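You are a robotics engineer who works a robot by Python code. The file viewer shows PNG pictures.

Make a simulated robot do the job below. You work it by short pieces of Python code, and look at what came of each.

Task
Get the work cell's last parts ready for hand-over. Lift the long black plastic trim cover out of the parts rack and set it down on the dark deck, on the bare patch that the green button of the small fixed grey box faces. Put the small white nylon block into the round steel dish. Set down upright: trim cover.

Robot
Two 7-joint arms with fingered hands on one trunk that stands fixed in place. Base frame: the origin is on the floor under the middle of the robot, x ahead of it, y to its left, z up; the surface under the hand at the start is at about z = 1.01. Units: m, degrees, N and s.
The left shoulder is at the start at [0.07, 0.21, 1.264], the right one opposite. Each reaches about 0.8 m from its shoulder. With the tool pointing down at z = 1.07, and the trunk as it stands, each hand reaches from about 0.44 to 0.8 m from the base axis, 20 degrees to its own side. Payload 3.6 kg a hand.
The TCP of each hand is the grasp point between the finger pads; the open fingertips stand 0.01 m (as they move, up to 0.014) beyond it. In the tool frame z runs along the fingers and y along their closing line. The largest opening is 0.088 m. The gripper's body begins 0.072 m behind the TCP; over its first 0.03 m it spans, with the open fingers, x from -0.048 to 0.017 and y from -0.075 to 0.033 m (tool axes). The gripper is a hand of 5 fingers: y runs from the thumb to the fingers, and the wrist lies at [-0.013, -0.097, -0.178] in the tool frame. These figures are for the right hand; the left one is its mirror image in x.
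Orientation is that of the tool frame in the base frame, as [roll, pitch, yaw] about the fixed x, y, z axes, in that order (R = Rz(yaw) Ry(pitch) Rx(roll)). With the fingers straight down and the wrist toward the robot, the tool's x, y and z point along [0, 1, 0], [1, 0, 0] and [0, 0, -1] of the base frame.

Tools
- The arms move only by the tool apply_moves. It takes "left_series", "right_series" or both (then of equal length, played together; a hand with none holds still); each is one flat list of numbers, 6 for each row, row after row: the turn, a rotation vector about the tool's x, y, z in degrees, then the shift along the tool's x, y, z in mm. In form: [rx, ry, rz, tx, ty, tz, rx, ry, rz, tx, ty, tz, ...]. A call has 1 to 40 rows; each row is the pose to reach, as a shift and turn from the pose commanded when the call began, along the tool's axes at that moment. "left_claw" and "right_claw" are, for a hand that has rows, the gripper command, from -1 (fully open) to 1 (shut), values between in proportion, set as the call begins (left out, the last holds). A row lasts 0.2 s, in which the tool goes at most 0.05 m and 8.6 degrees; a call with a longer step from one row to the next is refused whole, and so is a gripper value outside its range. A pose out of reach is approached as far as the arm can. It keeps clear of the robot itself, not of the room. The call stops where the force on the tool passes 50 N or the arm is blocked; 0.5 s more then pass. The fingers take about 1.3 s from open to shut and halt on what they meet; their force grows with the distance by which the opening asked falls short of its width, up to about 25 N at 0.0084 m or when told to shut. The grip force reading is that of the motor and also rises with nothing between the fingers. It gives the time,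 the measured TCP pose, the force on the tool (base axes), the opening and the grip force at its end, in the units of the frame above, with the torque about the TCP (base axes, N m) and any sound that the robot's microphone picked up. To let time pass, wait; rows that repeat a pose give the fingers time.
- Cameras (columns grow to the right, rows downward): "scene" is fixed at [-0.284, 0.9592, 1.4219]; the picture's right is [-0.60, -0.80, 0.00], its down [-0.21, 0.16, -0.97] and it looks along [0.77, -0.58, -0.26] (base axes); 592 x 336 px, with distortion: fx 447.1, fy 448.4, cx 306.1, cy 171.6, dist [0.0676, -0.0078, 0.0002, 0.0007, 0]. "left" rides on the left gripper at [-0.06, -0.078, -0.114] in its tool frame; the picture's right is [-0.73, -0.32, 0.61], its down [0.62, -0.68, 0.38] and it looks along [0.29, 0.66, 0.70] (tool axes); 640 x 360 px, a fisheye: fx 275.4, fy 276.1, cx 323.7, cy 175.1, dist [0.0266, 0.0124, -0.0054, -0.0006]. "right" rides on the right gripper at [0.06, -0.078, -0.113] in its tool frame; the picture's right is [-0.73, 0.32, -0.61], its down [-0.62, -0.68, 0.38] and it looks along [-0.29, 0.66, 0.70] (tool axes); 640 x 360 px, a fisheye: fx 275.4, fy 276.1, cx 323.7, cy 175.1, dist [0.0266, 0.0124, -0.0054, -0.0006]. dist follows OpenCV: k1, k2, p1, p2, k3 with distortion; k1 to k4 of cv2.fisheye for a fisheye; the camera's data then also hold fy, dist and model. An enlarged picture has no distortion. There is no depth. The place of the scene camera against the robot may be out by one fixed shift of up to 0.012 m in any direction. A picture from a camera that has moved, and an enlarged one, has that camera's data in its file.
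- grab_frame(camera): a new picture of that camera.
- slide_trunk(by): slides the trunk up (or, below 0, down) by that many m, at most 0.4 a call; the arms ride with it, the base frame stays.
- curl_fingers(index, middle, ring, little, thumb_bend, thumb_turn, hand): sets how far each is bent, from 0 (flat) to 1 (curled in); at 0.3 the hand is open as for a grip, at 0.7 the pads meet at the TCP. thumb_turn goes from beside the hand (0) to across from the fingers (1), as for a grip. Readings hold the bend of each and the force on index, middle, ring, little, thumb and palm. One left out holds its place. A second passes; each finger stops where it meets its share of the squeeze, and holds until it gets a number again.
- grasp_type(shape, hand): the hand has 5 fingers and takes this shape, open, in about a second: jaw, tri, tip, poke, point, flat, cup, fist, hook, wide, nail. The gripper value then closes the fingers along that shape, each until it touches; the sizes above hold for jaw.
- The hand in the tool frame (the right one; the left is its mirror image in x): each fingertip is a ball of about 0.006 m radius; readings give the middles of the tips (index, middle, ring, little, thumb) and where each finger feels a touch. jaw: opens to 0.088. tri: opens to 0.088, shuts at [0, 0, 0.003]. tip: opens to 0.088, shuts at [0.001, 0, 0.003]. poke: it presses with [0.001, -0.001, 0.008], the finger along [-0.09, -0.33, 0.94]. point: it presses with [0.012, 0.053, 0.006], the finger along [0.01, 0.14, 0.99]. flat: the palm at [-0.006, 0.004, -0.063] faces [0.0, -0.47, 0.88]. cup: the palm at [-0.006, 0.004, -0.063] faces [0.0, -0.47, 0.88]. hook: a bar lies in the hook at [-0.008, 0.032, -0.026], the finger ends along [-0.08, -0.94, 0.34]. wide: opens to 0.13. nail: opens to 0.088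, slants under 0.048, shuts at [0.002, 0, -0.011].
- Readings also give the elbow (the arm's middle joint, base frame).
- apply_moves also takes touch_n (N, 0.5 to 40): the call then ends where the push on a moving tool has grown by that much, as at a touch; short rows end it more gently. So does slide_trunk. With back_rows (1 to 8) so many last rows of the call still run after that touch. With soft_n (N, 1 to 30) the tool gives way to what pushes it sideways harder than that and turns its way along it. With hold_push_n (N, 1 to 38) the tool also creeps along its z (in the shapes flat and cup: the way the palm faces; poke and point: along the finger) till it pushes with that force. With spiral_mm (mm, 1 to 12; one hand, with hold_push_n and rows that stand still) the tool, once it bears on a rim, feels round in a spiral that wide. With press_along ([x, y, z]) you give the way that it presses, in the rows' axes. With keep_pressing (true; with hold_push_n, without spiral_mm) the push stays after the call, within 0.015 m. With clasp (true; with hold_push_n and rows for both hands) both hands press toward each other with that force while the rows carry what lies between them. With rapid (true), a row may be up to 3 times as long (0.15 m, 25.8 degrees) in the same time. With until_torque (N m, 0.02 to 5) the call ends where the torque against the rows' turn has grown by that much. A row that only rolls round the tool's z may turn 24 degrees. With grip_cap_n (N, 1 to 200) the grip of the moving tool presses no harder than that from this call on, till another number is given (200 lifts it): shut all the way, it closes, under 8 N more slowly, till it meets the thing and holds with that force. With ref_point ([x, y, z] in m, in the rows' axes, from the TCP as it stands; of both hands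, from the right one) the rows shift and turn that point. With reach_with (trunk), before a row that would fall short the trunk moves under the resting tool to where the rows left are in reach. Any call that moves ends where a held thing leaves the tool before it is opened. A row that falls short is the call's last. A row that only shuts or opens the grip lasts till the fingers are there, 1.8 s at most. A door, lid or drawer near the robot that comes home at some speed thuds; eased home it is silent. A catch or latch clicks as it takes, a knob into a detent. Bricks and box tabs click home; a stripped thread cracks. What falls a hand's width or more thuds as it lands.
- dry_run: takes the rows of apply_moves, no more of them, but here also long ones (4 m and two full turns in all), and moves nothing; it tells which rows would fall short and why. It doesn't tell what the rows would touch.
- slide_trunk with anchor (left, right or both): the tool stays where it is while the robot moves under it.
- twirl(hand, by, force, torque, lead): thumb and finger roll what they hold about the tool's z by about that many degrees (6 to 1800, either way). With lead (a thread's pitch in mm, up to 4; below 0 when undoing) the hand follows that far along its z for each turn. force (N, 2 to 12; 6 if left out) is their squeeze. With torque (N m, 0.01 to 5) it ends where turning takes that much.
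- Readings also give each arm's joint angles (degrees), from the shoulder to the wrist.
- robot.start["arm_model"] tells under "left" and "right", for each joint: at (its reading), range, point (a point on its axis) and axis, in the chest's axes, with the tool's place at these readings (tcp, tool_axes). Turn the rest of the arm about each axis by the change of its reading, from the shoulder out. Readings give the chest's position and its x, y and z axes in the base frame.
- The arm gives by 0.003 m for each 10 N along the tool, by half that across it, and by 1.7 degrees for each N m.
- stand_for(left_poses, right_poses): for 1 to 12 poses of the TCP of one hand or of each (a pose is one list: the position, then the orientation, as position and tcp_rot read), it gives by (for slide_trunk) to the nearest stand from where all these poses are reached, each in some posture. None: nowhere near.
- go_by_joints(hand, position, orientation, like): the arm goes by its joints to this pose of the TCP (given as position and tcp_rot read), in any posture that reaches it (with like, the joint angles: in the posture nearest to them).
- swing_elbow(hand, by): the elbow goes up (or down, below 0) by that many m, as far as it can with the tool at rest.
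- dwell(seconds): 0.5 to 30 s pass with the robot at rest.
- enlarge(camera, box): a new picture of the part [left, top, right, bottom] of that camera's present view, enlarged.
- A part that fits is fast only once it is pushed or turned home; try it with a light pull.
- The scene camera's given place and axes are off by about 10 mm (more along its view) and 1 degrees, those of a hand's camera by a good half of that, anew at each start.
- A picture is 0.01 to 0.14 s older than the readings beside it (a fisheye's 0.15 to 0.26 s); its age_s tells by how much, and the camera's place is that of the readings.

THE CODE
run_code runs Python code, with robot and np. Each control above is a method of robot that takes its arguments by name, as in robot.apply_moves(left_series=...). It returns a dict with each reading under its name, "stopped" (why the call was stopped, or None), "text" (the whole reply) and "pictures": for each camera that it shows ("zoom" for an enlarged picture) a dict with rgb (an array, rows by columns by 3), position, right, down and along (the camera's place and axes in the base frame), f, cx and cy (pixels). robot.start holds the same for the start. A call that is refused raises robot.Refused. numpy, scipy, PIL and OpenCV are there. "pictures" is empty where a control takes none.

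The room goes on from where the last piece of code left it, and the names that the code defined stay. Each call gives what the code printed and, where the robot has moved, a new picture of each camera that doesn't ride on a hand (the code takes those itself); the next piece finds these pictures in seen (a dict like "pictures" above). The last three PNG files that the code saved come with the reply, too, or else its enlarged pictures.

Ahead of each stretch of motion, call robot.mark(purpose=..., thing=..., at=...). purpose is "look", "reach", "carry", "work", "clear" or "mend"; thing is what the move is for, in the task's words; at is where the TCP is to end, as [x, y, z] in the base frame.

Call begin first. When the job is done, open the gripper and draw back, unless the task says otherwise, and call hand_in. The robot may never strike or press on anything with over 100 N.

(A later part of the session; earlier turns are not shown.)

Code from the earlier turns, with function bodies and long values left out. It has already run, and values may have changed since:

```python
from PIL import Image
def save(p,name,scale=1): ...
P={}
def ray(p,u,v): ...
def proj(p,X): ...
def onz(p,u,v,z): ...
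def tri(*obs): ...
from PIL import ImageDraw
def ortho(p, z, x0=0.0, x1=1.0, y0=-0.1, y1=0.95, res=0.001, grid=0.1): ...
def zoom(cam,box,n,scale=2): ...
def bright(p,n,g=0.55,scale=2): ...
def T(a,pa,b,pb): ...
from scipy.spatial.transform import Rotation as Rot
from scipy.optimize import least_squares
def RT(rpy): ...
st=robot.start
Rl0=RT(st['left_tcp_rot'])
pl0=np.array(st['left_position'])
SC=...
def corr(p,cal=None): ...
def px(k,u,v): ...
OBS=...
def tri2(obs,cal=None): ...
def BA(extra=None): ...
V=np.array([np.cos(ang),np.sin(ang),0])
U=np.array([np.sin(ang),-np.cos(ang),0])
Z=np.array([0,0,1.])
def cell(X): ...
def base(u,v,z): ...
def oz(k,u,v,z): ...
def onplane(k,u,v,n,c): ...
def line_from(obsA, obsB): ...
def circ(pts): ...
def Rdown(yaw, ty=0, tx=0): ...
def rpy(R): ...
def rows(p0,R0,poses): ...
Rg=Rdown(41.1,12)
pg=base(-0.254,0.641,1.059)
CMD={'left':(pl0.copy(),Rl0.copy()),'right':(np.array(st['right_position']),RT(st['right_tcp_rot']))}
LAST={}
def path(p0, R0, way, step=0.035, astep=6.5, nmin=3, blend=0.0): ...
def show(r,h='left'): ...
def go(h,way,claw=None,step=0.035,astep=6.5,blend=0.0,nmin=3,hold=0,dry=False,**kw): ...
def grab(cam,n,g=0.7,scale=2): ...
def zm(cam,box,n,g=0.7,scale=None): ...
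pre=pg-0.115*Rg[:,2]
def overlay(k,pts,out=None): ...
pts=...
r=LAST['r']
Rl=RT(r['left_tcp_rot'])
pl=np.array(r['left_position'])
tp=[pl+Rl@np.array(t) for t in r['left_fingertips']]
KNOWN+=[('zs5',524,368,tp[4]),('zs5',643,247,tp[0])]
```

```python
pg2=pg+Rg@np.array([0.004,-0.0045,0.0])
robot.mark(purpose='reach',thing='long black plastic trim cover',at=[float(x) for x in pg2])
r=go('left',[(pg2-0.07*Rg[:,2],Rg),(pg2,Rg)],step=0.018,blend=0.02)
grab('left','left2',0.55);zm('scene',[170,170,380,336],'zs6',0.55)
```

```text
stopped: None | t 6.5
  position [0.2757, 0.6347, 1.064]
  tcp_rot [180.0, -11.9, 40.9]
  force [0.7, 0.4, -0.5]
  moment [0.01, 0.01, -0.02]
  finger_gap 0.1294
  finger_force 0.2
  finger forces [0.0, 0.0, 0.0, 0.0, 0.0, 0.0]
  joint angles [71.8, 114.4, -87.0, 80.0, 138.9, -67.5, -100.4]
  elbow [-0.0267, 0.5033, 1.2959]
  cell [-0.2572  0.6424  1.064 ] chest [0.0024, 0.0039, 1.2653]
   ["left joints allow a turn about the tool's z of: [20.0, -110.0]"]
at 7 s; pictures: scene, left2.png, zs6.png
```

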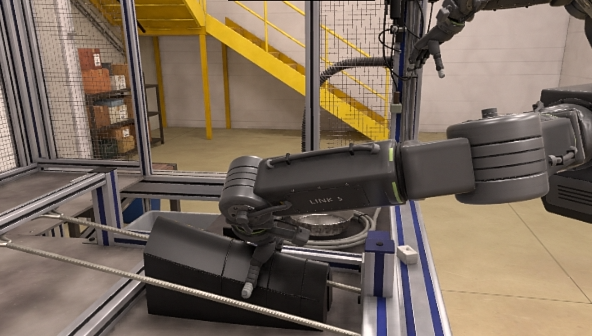

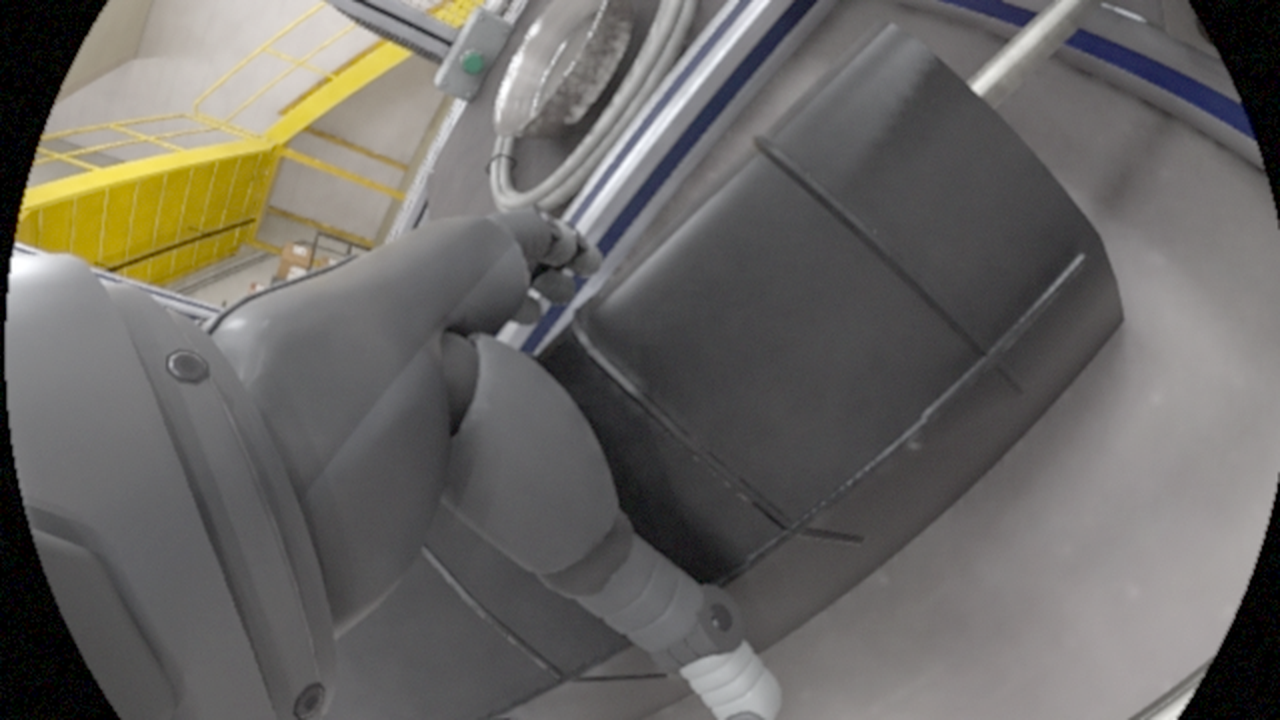

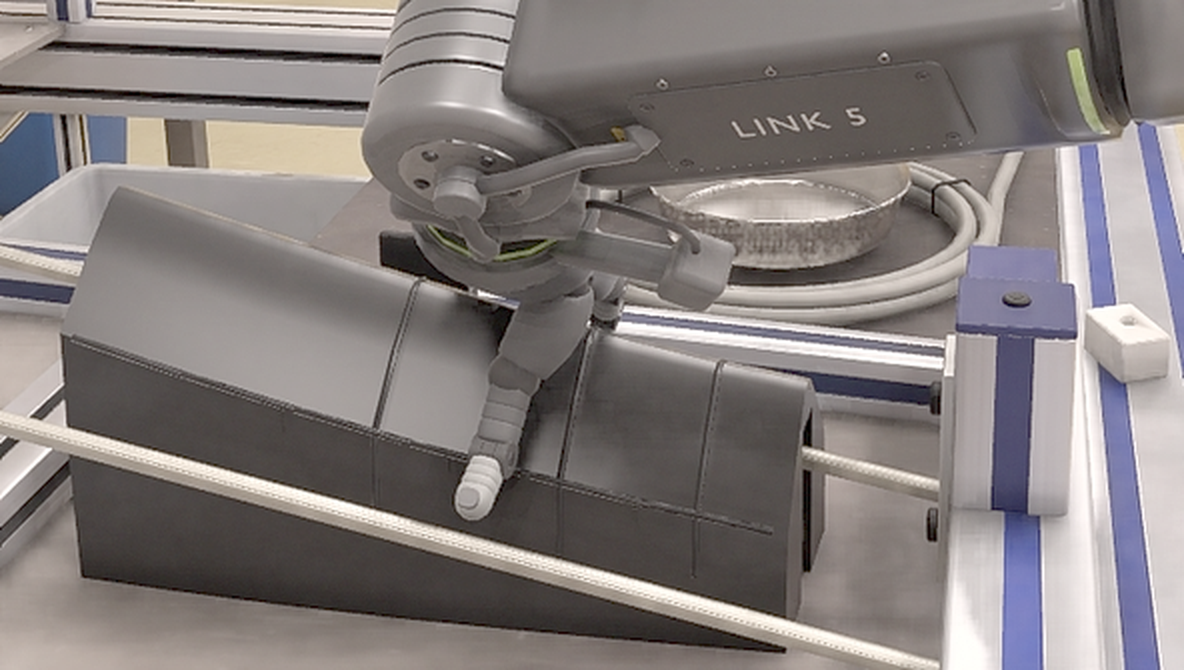

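```python
r=robot.grab_frame(camera='left');print(r.keys());print(r['text'])
def tcp_from_cam(p,p_ref=P['left0'],pr=pl0,Rr=Rl0):
    M0=np.stack([p_ref['right'],p_ref['down'],p_ref['along']],1);M=np.stack([p['right'],p['down'],p['along']],1)
    R=M@M0.T@Rr;return p['position']-R@Rr.T@(p_ref['position']-pr),rpy(R)
print(tcp_from_cam(r['pictures']['left']),tcp_from_cam(P['left1']),pg2,pre)
```

```text
dict_keys(['stopped', 'text', 'taken', 'pictures'])
taken
(array([0.2754, 0.6353, 1.0627]), array([179.8866, -11.8702,  41.0661])) (array([0.2583, 0.6117, 1.1712]), array([179.8536, -11.8878,  40.9914])) [0.277  0.6374 1.0598] [0.2589 0.6157 1.1715]
at 7 s; pictures: none, as the robot has not moved
```

```python
r=robot.apply_moves(left_series=[0]*6,left_claw=1);LAST['r']=r;show(r);print(r['left_fingertips'],r['left_bend']);print(r['text'])
grab('left','left3',0.55);zm('scene',[170,170,380,336],'zs7',0.55)
```

```text
stopped: None | t 9.0
  position [0.2757, 0.6348, 1.0643]
  tcp_rot [-179.7, -12.1, 40.8]
  force [0.1, 1.1, 4.2]
  moment [0.11, 0.11, -0.07]
  finger_gap 0.0832
  finger_force 24.9
  finger forces [17.6, 9.1, 3.9, 2.7, 36.7, 0.0]
  joint angles [71.7, 114.3, -86.7, 79.9, 138.7, -67.7, -100.4]
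  elbow [-0.0272, 0.503, 1.2982]
  cell [-0.2573  0.6425  1.0643] chest [0.0014, 0.0025, 1.2645]
   ["left joints allow a turn about the tool's z of: [20.0, -110.0]"]
[[-0.0036, 0.0512, 0.0008], [0.0099, 0.0513, 0.003], [0.0238, 0.0515, 0.0003], [0.0383, 0.0459, -0.0146], [-0.0015, -0.051, 0.0007]] [0.3, 0.3, 0.29, 0.33, 0.36, 0.97]
clock: 9.0
left_position: [0.2757, 0.6348, 1.0643]
left_tcp_rot: [-179.7, -12.1, 40.8]
left_force: [0.1, 1.1, 4.2]
left_mean force: [-0.16, 0.23, 1.23]
left_moment: [0.11, 0.11, -0.07]
left_finger_gap: 0.0832
left_finger_force: 24.9
left_shape: wide
left_bend: [0.3, 0.3, 0.29, 0.33, 0.36, 0.97]
left_finger forces: [17.6, 9.1, 3.9, 2.7, 36.7, 0.0]
left_fingertips: [[-0.0036, 0.0512, 0.0008], [0.0099, 0.0513, 0.003], [0.0238, 0.0515, 0.0003], [0.0383, 0.0459, -0.0146], [-0.0015, -0.051, 0.0007]]
left_touch: [[-0.0054, 0.0449, -0.0126], [0.0092, 0.047, 0.0029], [0.0227, 0.0481, -0.0009], [0.0373, 0.0439, -0.0132], [-0.0007, -0.0459, -0.0113]]
left_joint angles: [71.7, 114.3, -86.7, 79.9, 138.7, -67.7, -100.4]
left_elbow: [-0.0272, 0.503, 1.2982]
right_position: [0.4729, 0.0308, 1.347]
right_tcp_rot: [-179.9, 0.0, 90.0]
right_force: [-1.3, 0.0, 0.8]
right_mean force: [-0.04, -0.09, 0.08]
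right_moment: [0.02, 0.0, -0.01]
right_finger_gap: 0.0877
right_finger_force: 0.1
right_shape: jaw
right_bend: [0.3, 0.3, 0.3, 0.3, 0.3, 0.97]
right_finger forces: [0.0, 0.0, 0.1, 0.1, 0.0, 0.0]
right_fingertips: [[0.005, 0.0486, 0.0021], [-0.0091, 0.0503, 0.0028], [-0.0228, 0.05, -0.0001], [-0.0361, 0.0487, -0.016], [-0.0001, -0.0498, 0.0013]]
right_joint angles: [150.2, 10.5, -114.9, 91.0, -66.1, 70.8, -108.8]
right_elbow: [0.237, -0.2402, 1.5229]
left joints allow a turn about the tool's z of: [20.0, -110.0]
trunk travel left (down, up): [-0.8, 0.14]
chest position: [0.0014, 0.0025, 1.2645]
chest axes: [[1.0, 0.0001, -0.0009], [-0.0001, 1.0, -0.0015], [0.0009, 0.0015, 1.0]]
at 9 s; pictures: scene, left3.png, zs7.png
```

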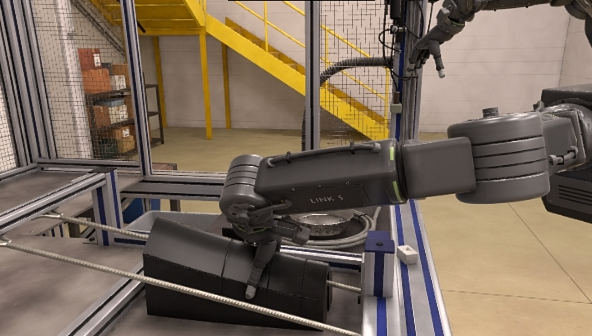

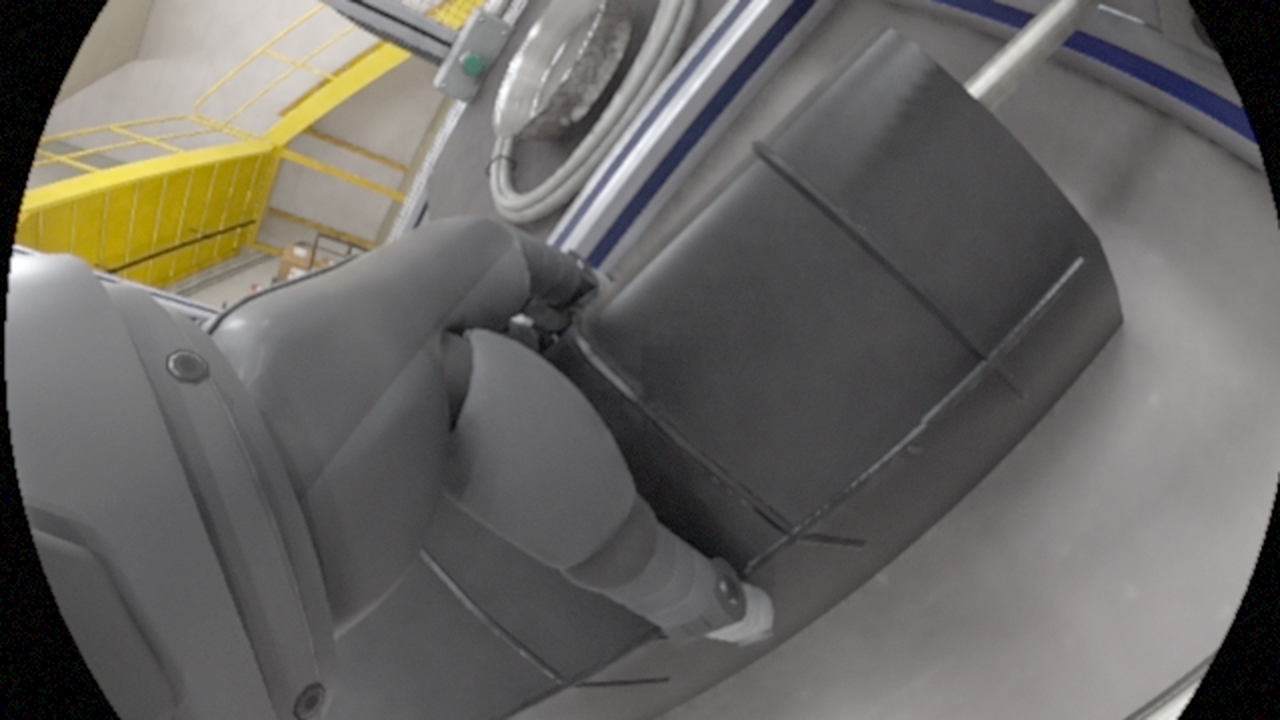

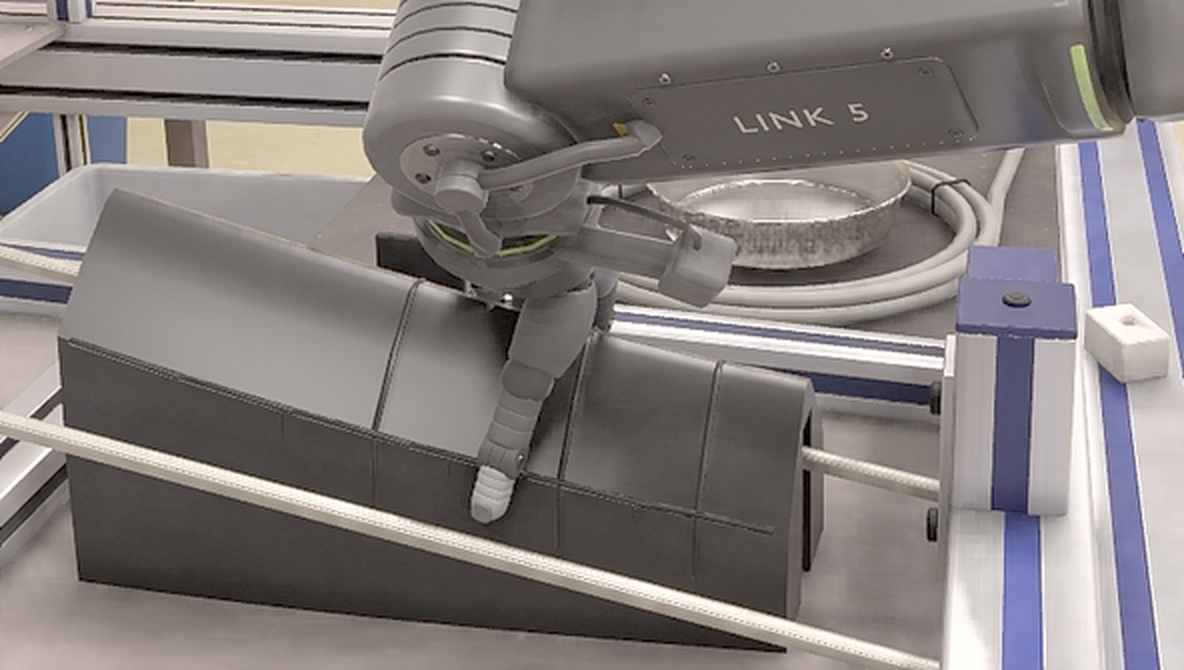

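```python
robot.mark(purpose='carry',thing='long black plastic trim cover',at=[float(x) for x in base(0.28,0.64,1.062)])
r=go('left',[(pg2+0.045*Z,Rg)],step=0.012);print(r['left_touch'])
grab('left','left4',0.55);zm('scene',[130,150,380,336],'zs8',0.55)
```

```text
stopped: None | t 10.6
  position [0.2777, 0.6378, 1.1083]
  tcp_rot [-179.9, -11.8, 40.9]
  force [0.7, -0.2, -2.4]
  moment [-0.03, 0.09, 0.02]
  finger_gap 0.085
  finger_force 24.4
  finger forces [16.6, 10.7, 7.3, 3.0, 37.7, 0.0]
  joint angles [67.8, 115.4, -77.3, 79.4, 138.2, -72.7, -96.3]
  elbow [-0.0274, 0.5016, 1.3101]
  cell [-0.258   0.646   1.1083] chest [0.0016, 0.0034, 1.2636]
   ["left joints allow a turn about the tool's z of: [10.0, -100.0]"]
[[-0.0059, 0.0467, -0.0109], [0.0094, 0.049, 0.0025], [0.0228, 0.0489, -0.0021], [0.0356, 0.0441, -0.0125], [-0.0011, -0.0452, -0.0092]]
at 11 s; pictures: scene, left4.png, zs8.png
```

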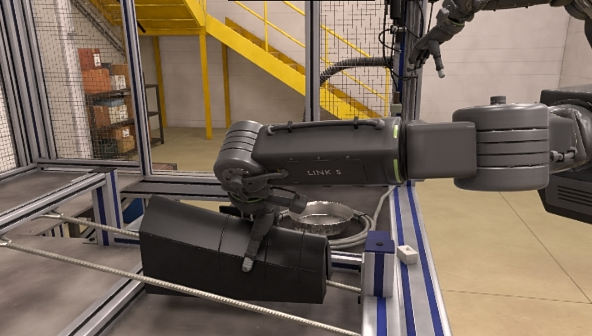

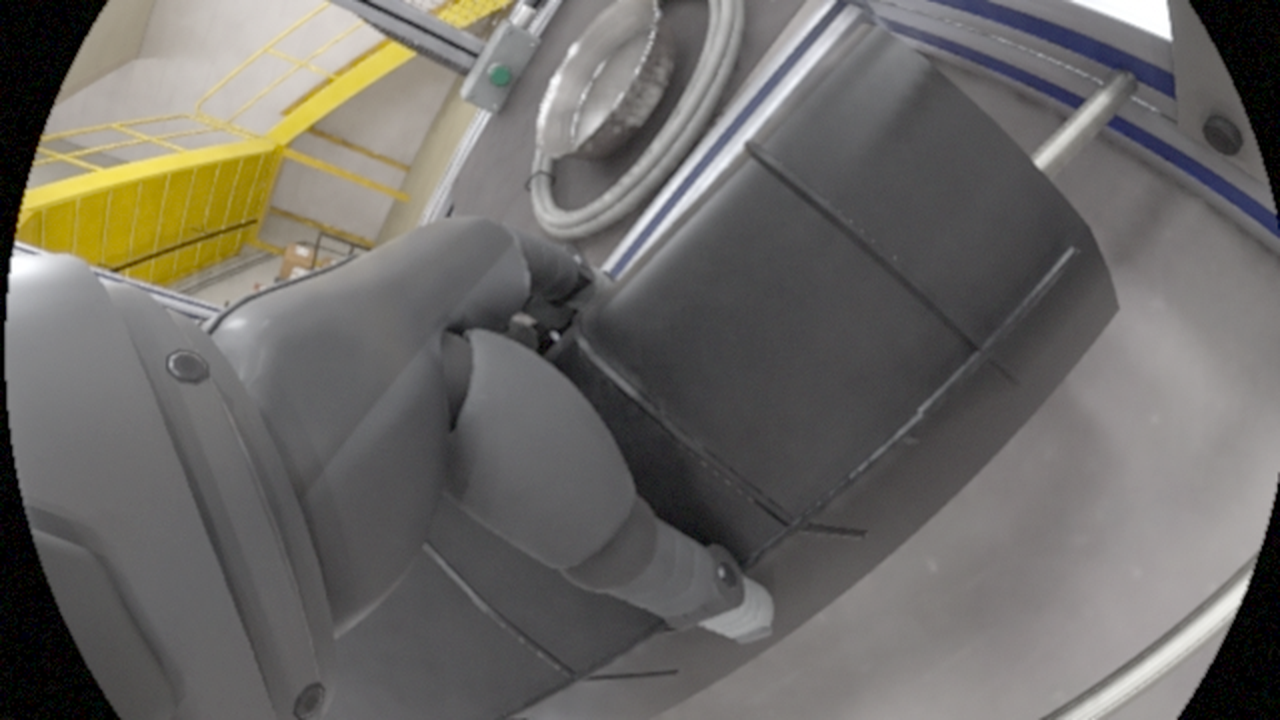

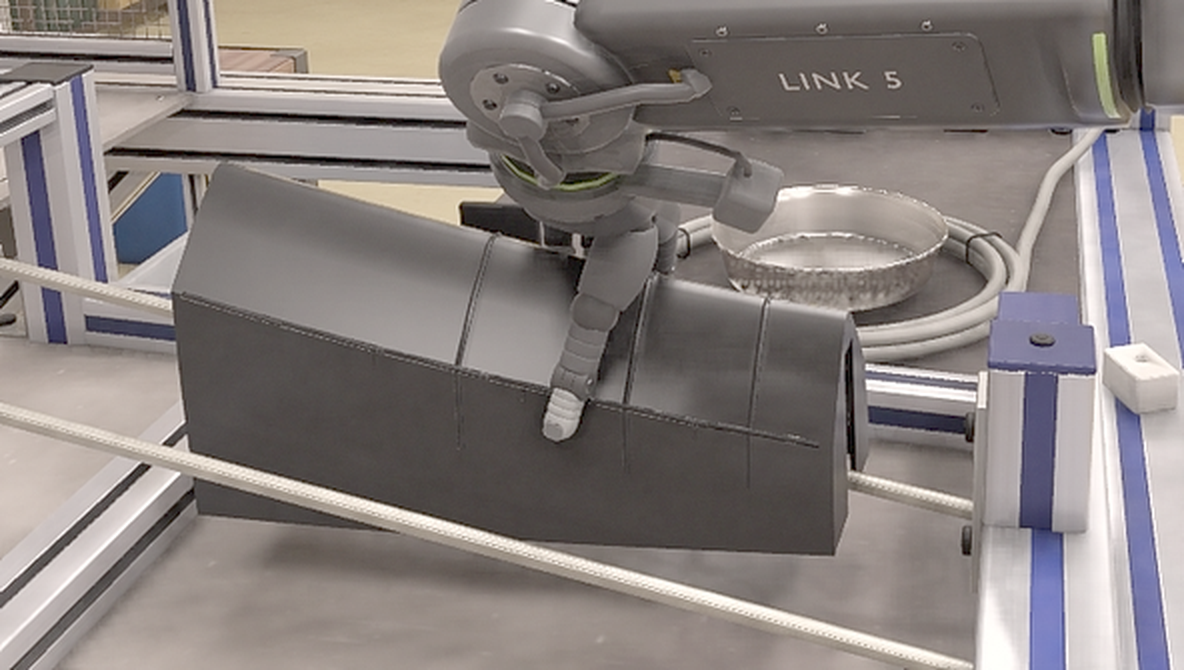

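```python
print('far bottom',cell(onplane('zs8',197,514,U,-0.302)),'near bottom',cell(onplane('zs8',834,554,U,-0.307)))
print('before: far',cell(onplane('zs7',80,579,U,-0.302)),'near',cell(onplane('zs7',785,651,U,-0.307)))
Rp=Rdown(44.7,12.8);pp=base(0.279,0.637,1.062)
way=[(pg2+0.148*Z,Rg),(base(0.0,0.64,1.20),Rdown(43,12.4)),(pp+0.105*Z,Rp),(pp+0.03*Z,Rp)]
t=go('left',way,blend=[0.025,0.1,0.05],step=0.03,dry=True);print(t)
if t.startswith('every row'):
    r=go('left',way,blend=[0.025,0.1,0.05],step=0.03);print(r['left_touch'])
    grab('left','left5',0.55);grab('right','right5',0.6);zm('scene',[200,100,400,230],'zs9',0.55)
```

```text
far bottom [-0.302   0.8132  1.047 ] near bottom [-0.307   0.5362  1.0577]
before: far [-0.302   0.8126  1.0104] near [-0.307   0.5353  1.0123]
every row is in reach
left fingertips at the last pose, as now bent (base frame): [[0.681, 0.209, 1.091], [0.692, 0.218, 1.093], [0.701, 0.227, 1.1], [0.703, 0.238, 1.116], [0.613, 0.284, 1.093]]
CMD from measured
stopped: stopped in row 8 (left hand): the held thing left the tool; the commanded pose is now the measured one | t 12.5
  position [0.3018, 0.6127, 1.2088]
  tcp_rot [-180.0, -11.9, 41.4]
  force [-0.3, -0.7, 0.0]
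  moment [-0.03, -0.03, 0.0]
  finger_gap 0.0254
  finger_force 0.0
  finger forces [0.0, 0.0, 0.0, 0.1, 0.0, 0.0]
  joint angles [52.1, 117.6, -52.6, 80.2, 140.8, -78.7, -85.6]
  elbow [-0.013, 0.4932, 1.3532]
  cell [-0.2232  0.6455  1.2088] chest [0.0016, 0.0021, 1.2634]
   ["left joints allow a turn about the tool's z of: [10.0, -70.0]", 'stopped in row 8 (left hand): the held thing left the tool; the commanded pose is now the measured one']
Traceback (most recent call last):
  File "code19", line 8, in <module>
    r=go('left',way,blend=[0.025,0.1,0.05],step=0.03);print(r['left_touch'])
                                                            ~^^^^^^^^^^^^^^
KeyError: 'left_touch'
at 13 s; pictures: scene
```

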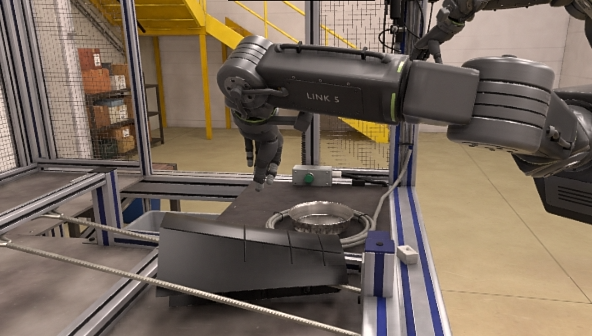

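```python
print(LAST['r']['text'])
grab('left','left5',0.55);zm('scene',[130,190,380,336],'zs9',0.55);zm('left',[260,130,560,360],'zl7',0.5)
```

```text
clock: 12.5
left_position: [0.3018, 0.6127, 1.2088]
left_tcp_rot: [-180.0, -11.9, 41.4]
left_force: [-0.3, -0.7, 0.0]
left_moment: [-0.03, -0.03, 0.0]
left_finger_gap: 0.0254
left_finger_force: 0.0
left_shape: wide
left_bend: [0.51, 0.54, 0.38, 0.41, 0.67, 1.0]
left_finger forces: [0.0, 0.0, 0.0, 0.1, 0.0, 0.0]
left_fingertips: [[-0.004, 0.0271, 0.003], [0.0093, 0.0243, 0.0027], [0.0236, 0.0411, 0.0009], [0.0356, 0.0401, -0.0127], [-0.0003, -0.0098, 0.0025]]
left_joint angles: [52.1, 117.6, -52.6, 80.2, 140.8, -78.7, -85.6]
left_elbow: [-0.013, 0.4932, 1.3532]
right_position: [0.4733, 0.0315, 1.3481]
right_tcp_rot: [-179.9, 0.0, 90.0]
right_force: [0.1, -0.5, 0.1]
right_moment: [-0.01, -0.05, -0.01]
right_finger_gap: 0.0877
right_finger_force: 0.1
right_shape: jaw
right_bend: [0.3, 0.3, 0.3, 0.3, 0.3, 0.97]
right_finger forces: [0.1, 0.0, 0.0, 0.0, 0.0, 0.0]
right_fingertips: [[0.005, 0.0486, 0.0021], [-0.0091, 0.0503, 0.0028], [-0.0228, 0.05, -0.0001], [-0.0361, 0.0487, -0.016], [-0.0001, -0.0498, 0.0013]]
right_joint angles: [150.4, 10.5, -114.8, 90.8, -65.9, 71.1, -108.9]
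right_elbow: [0.2329, -0.2414, 1.522]
left joints allow a turn about the tool's z of: [10.0, -70.0]
trunk travel left (down, up): [-0.801, 0.139]
chest position: [0.0016, 0.0021, 1.2634]
chest axes: [[1.0, 0.0, -0.0009], [0.0, 1.0, -0.0023], [0.0009, 0.0023, 1.0]]
stopped in row 8 (left hand): the held thing left the tool; the commanded pose is now the measured one
at 13 s; pictures: left5.png, zs9.png, zl7.png
```

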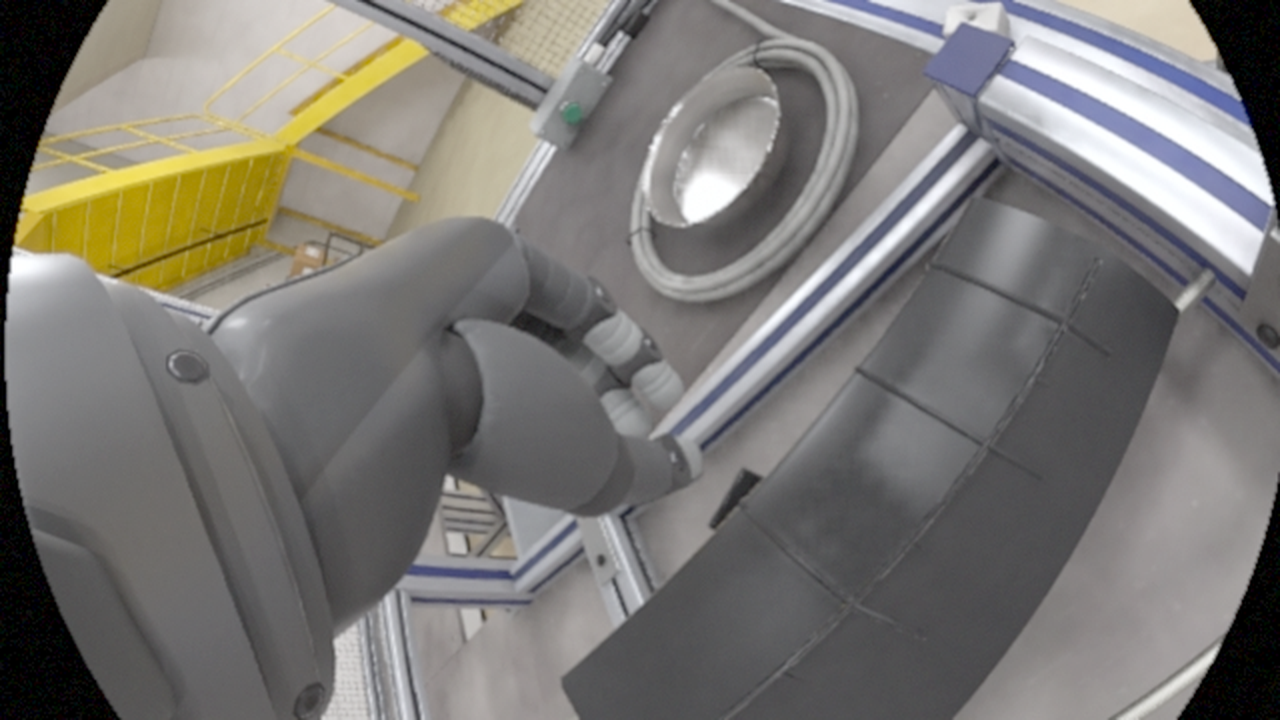

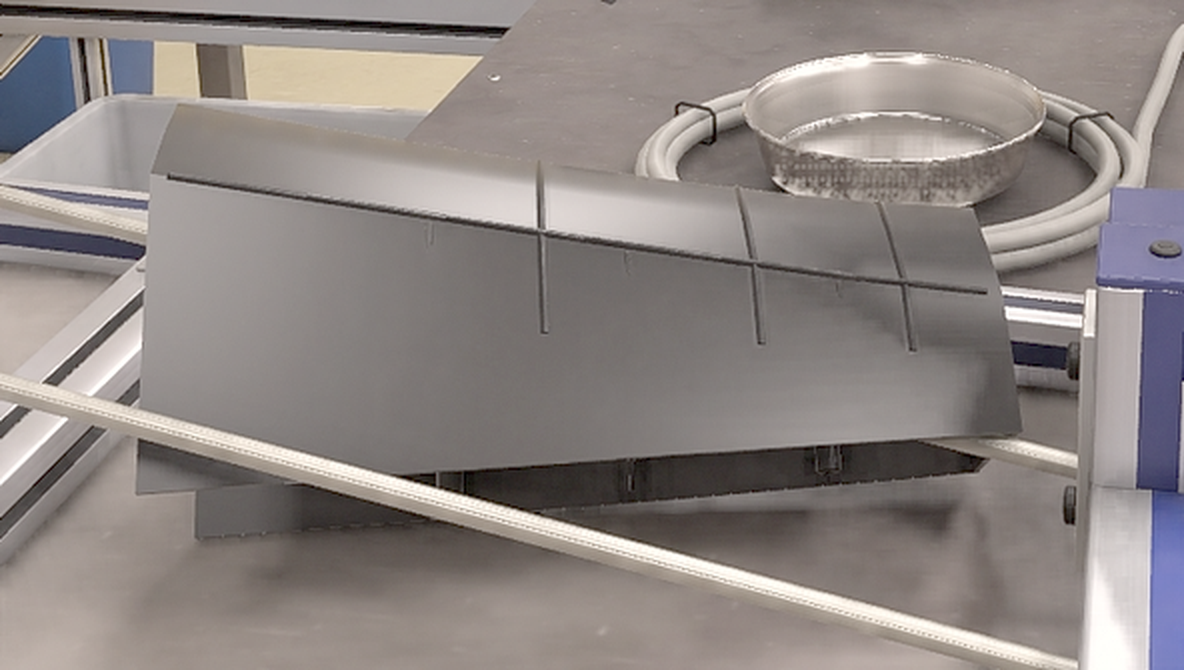

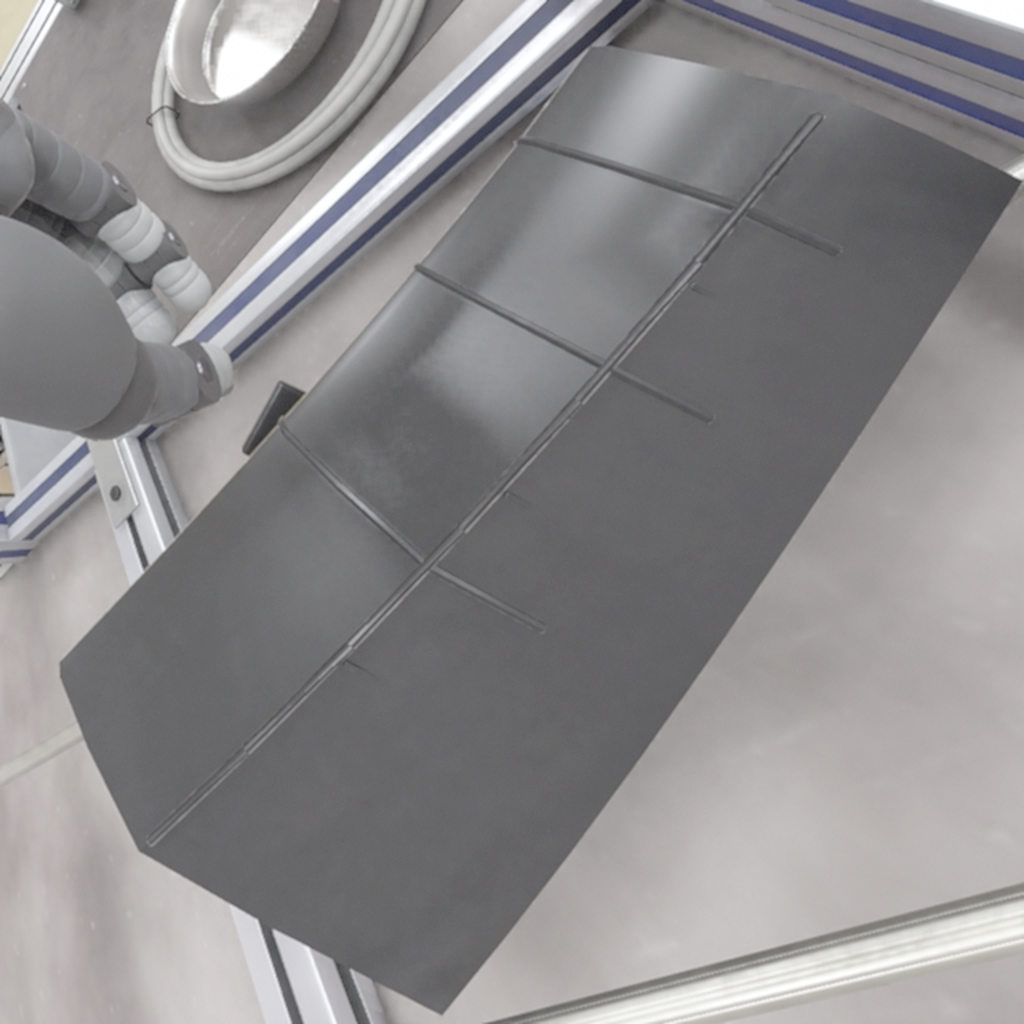

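```python
M={n:tri2(OBS[n])[0] for n in ['nb','esh','s3sh','s2sh','s1sh','shfar','ed','s3d','s2d','s1d','tab1','tab2']}
M['fb']=onplane('zs1',362,559,Z,1.012);M['apex']=tri2([('zs1',408,81),('zl1',175,745)])[0]
M['r1']=tri2([('zs1',780,193),('zl1',523,1030)])[0];M['r2']=tri2([('zs1',990,255),('zl1',780,1255),('zl6',283,385)])[0]
M['r3']=tri2([('zs2',480,186),('zl6',441,268)])[0]
M['fbd']=oz('zl1',615,543,1.012);M['nbd']=oz('zl5',567,905,1.012);M['shfard']=oz('zl1',372,548,1.1123)
M['clipo']=onplane('zl1',850,605,V,cell(M['tab2'])[1]-0.002);M['clipo2']=onplane('zl1',753,547,V,cell(M['tab1'])[1]+0.0)
# object frame: grasp-like, origin on the floor under the axis; x along the length, y toward the clip side, z down
Ro0=Rdown(41.1);po0=np.array([*(pg+Rg@np.array([0,-0.0045,0]))[:2],1.012])
MO={n:Ro0.T@(X-po0) for n,X in M.items()}
for n in MO: print(n,MO[n])
def fitpose(obs,p0,R0):
    def f(x):
        R=Rot.from_rotvec(x[3:]).as_matrix()@R0;r=[]
        for k,n,u,v in obs:
            r+=list((proj(corr(P[k]),p0+x[:3]+R@MO[n])[0]-np.array(px(k,u,v)))/P[k]['f']*1000)
        return np.array(r)
    s=least_squares(f,np.zeros(6),loss='soft_l1',f_scale=2,x_scale=0.01)
    print('res mrad',np.abs(s.fun).max().round(1),np.sqrt((s.fun**2).mean()).round(2))
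    return p0+s.x[:3],Rot.from_rotvec(s.x[3:]).as_matrix()@R0
obs=[('zs9','nb',1022,432),('zs9','esh',986,292),('zs9','s3sh',905,284),('zs9','s2sh',753,264),('zs9','s1sh',541,231),('zs9','shfar',152,173),('zs9','fb',136,493),('zs9','apex',178,104),
('zl7','nb',1020,181),('zl7','esh',822,117),('zl7','s3sh',738,212),('zl7','s2sh',607,366),('zl7','s1sh',428,564),('zl7','shfar',140,851),('zl7','fb',443,1013),('zl7','apex',61,667),('zl7','tab2',282,383),('zl7','tab1',245,452)]
po1,Ro1=fitpose(obs,po0,Ro0)
print(po1,rpy(Ro1))
for n in MO: print(n,cell(po1+Ro1@MO[n]))
overlay('zs9',[po1+Ro1@MO[n] for n in MO],'o1.png');overlay('zl7',[po1+Ro1@MO[n] for n in MO],'o2.png')
```

```text
nb [-0.109  -0.0419 -0.    ]
esh [-0.1032 -0.0385 -0.0461]
s3sh [-0.0755 -0.0408 -0.0515]
s2sh [-0.026  -0.0441 -0.0605]
s1sh [ 0.0431 -0.0486 -0.0752]
shfar [ 0.166  -0.0511 -0.1003]
ed [-0.1037  0.0393 -0.0483]
s3d [-0.0762  0.0414 -0.0526]
s2d [-0.0263  0.0449 -0.0614]
s1d [ 0.0439  0.0478 -0.077 ]
tab1 [ 0.0897  0.0689 -0.1003]
tab2 [ 0.0511  0.0684 -0.1024]
fb [ 0.1674 -0.0542 -0.    ]
apex [ 0.1668 -0.0038 -0.1423]
r1 [ 0.0427 -0.001  -0.1147]
r2 [-0.0259 -0.0006 -0.1007]
r3 [-0.0756  0.0019 -0.0907]
fbd [0.1684 0.052  0.    ]
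nbd [-0.1088  0.0421  0.    ]
shfard [ 0.1699  0.0475 -0.1003]
clipo [ 0.0503  0.0872 -0.0302]
clipo2 [ 0.0907  0.085  -0.0277]
res mrad 13.4 3.15
[0.2489 0.6253 1.0453] [-141.2013    0.1615   61.6578]
nb [-0.2688  0.503   1.0718]
esh [-0.2404  0.5179  1.1056]
s3sh [-0.2469  0.5449  1.1112]
s2sh [-0.2585  0.5932  1.1202]
s1sh [-0.2732  0.6609  1.1342]
shfar [-0.2959  0.7826  1.155 ]
ed [-0.1809  0.5354  1.0586]
s3d [-0.1847  0.563   1.0605]
s2d [-0.1914  0.6131  1.0651]
s1d [-0.2004  0.6838  1.0752]
tab1 [-0.1841  0.7367  1.08  ]
tab2 [-0.172   0.7001  1.0821]
fb [-0.3586  0.7647  1.0788]
apex [-0.2356  0.8018  1.1581]
r1 [-0.2139  0.6786  1.1352]
r2 [-0.2019  0.6105  1.1242]
r3 [-0.1916  0.5617  1.115 ]
fbd [-0.2797  0.7896  1.0122]
nbd [-0.2062  0.5222  1.0192]
shfard [-0.2234  0.8085  1.0932]
clipo [-0.2009  0.6901  1.014 ]
clipo2 [-0.2158  0.7279  1.0133]
at 13 s; pictures: o1.png, o2.png
```

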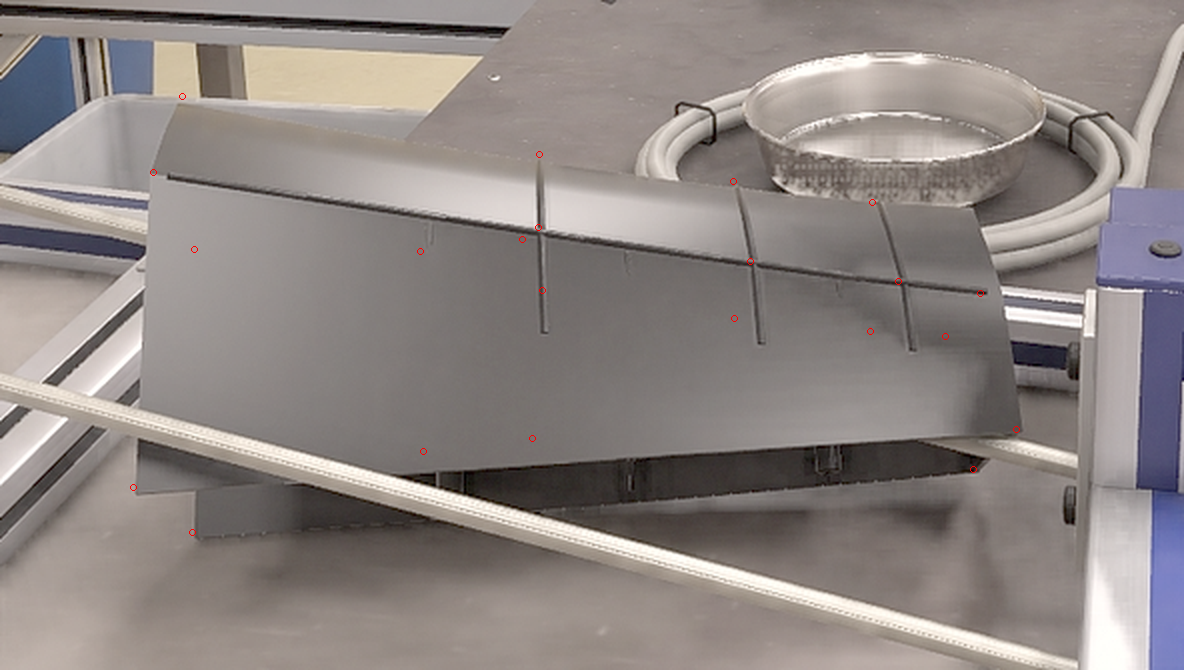

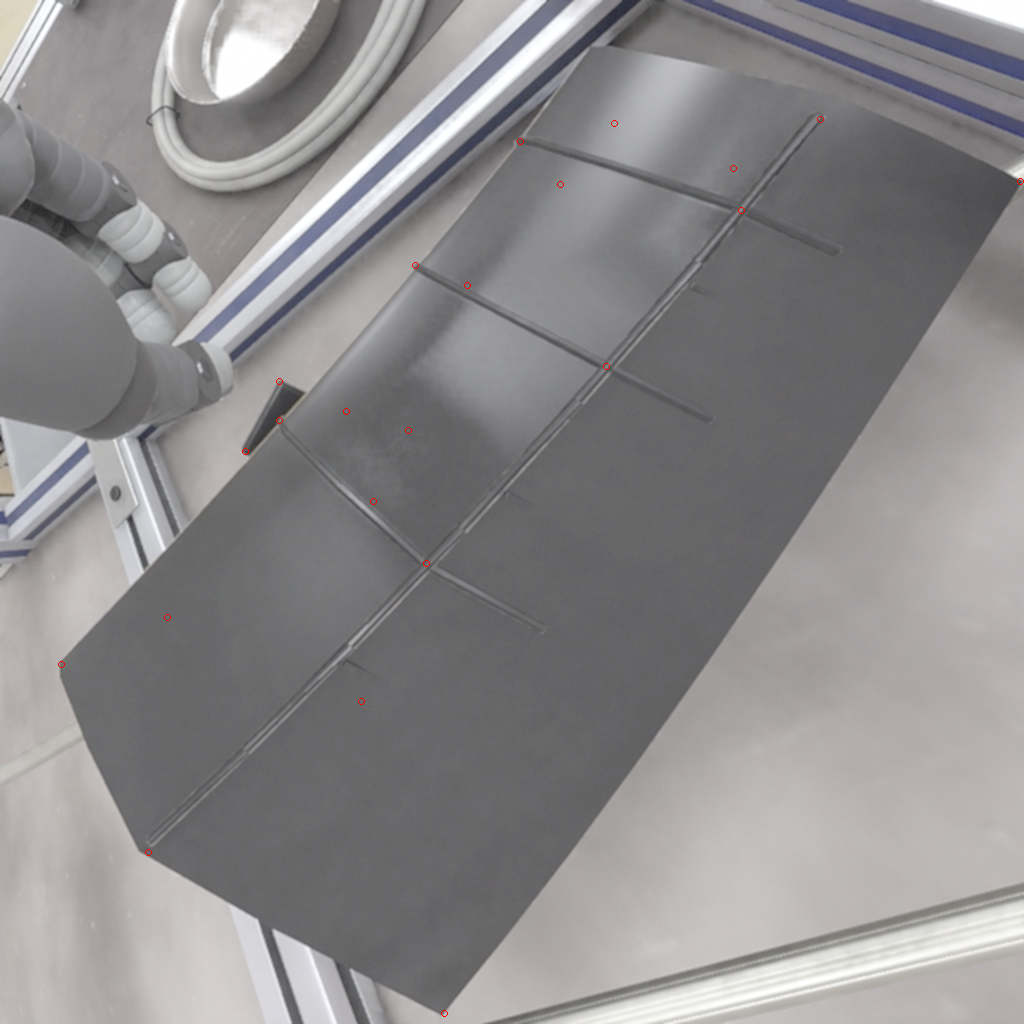

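```python
def Rax(a,d): return Rot.from_euler(a,d,degrees=True).as_matrix()
Rrel=Rax('y',10)@Rax('z',12);prel=np.array([0.013,0.0,-0.0475])
def hand(po,Ro): return po+Ro@prel,Ro@Rrel
def cordpt(v): return base(-0.2665+0.039*(v-0.5),v,1.0625+0.156*(v-0.5))
def cord_in_obj(po,Ro):
    C=np.array([Ro.T@(cordpt(v)-po) for v in np.linspace(0.44,0.95,200)])
    return np.array([[x,np.interp(x,C[:,0],C[:,1]),np.interp(x,C[:,0],C[:,2])] for x in (-0.109,-0.03,0.05,0.11,0.167)])
print(cord_in_obj(po0,Ro0));print(cord_in_obj(po1,Ro1))
print('near end opening',[Ro0.T@(oz('zs2',u,v,1.012)-po0) for u,v in [(578,642),(603,563),(617,516),(640,450)]])
pG,RG=hand(po1,Ro1);print(pG,rpy(RG),cell(pG))
preG=pG-0.08*RG[:,2]
# way out: along the cover's own up axis, then upright
e1=(po1+Ro1@np.array([0,0.010,-0.04]),Ro1)
e2=(po1+Ro1@np.array([0,0.015,-0.115]),Ro1)
RoD=Rdown(44.7);poD=base(0.279,0.636,1.012)
e3=(base(-0.06,0.64,1.115),Rdown(52))
e4=(poD+0.075*Z,RoD)
for e in (e1,e2,e3): print(cord_in_obj(*e)[-1],'lowest',min((e[0]+e[1]@m)[2] for m in MO.values()),cell(hand(*e)[0]))
p0,R0=CMD['left']
print(robot.dry_run(left_series=rows(p0,R0,[(preG,RG),(pG,RG),hand(*e1),hand(*e2),hand(*e3),hand(*e4),hand(poD,RoD)]))['text'])
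```

```text
[[-0.109   0.0001 -0.0556]
 [-0.03   -0.0018 -0.0679]
 [ 0.05   -0.0037 -0.0804]
 [ 0.11   -0.0051 -0.0897]
 [ 0.167  -0.0065 -0.0986]]
[[-0.109  -0.0344  0.0052]
 [-0.03   -0.0213 -0.0224]
 [ 0.05   -0.008  -0.0503]
 [ 0.11    0.002  -0.0713]
 [ 0.167   0.0114 -0.0912]]
near end opening [array([-0.1091, -0.042 , -0.    ]), array([-0.1091, -0.0097, -0.    ]), array([-0.1088,  0.0109,  0.    ]), array([-0.1093,  0.0421,  0.    ])]
[0.2814 0.6227 1.0822] [-140.1745    0.0352   46.0849] [-0.2447  0.638   1.0822]
[ 0.167   0.0014 -0.0512] lowest 1.0370899756575571 [-0.2133  0.6477  1.1072]
[ 0.167  -0.0036  0.0238] lowest 1.0924082434230542 [-0.1647  0.6626  1.1625]
[ 0.167  -0.1757  0.0083] lowest 1.115 [-0.0617  0.6529  1.1625]
every row is in reach
left fingertips at the last pose, as now bent (base frame): [[0.661, 0.244, 1.054], [0.672, 0.254, 1.056], [0.693, 0.245, 1.061], [0.699, 0.256, 1.073], [0.656, 0.261, 1.055]]
at 13 s; pictures: scene
```

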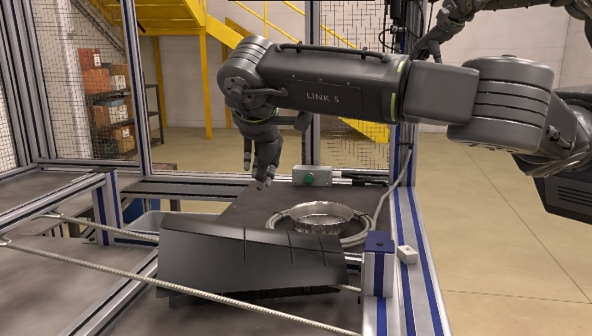

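```python
robot.mark(purpose='mend',thing='long black plastic trim cover',at=[float(x) for x in pG])
print(go('left',[(preG,RG)],dry=True))
r=go('left',[(preG,RG)],claw=-1,astep=6);print(r['left_fingertips'])
grab('left','left6',0.55);zm('scene',[130,150,380,336],'zs10',0.55);zm('left',[290,100,580,360],'zl8',0.5)
pts=[po1+Ro1@MO[n] for n in MO];overlay('zl8',pts)
```

```text
every row is in reach
left fingertips at the last pose, as now bent (base frame): [[0.321, 0.578, 1.132], [0.33, 0.589, 1.133], [0.351, 0.587, 1.123], [0.361, 0.596, 1.136], [0.315, 0.59, 1.143]]
stopped: None | t 16.0
  position [0.3187, 0.5867, 1.1441]
  tcp_rot [-140.2, 0.0, 46.0]
  force [-0.2, -0.1, 0.1]
  moment [0.01, 0.02, 0.03]
  finger_gap 0.1298
  finger_force 0.1
  finger forces [0.0, 0.0, 0.0, 0.0, 0.0, 0.0]
  joint angles [2.0, 124.6, -27.1, 90.9, 124.2, -70.6, -58.2]
  elbow [0.0908, 0.4691, 1.4305]
  cell [-0.1929  0.6392  1.1441] chest [0.0025, 0.0022, 1.2661]
   ["left joints allow a turn about the tool's z of: [30.0, -130.0]"]
[[-0.0051, 0.0705, -0.0119], [0.0086, 0.0711, -0.0114], [0.0229, 0.0709, -0.0154], [0.0387, 0.0641, -0.03], [-0.0003, -0.0708, -0.0126]]
at 16 s; pictures: scene, left6.png, zs10.png, zl8.png
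```

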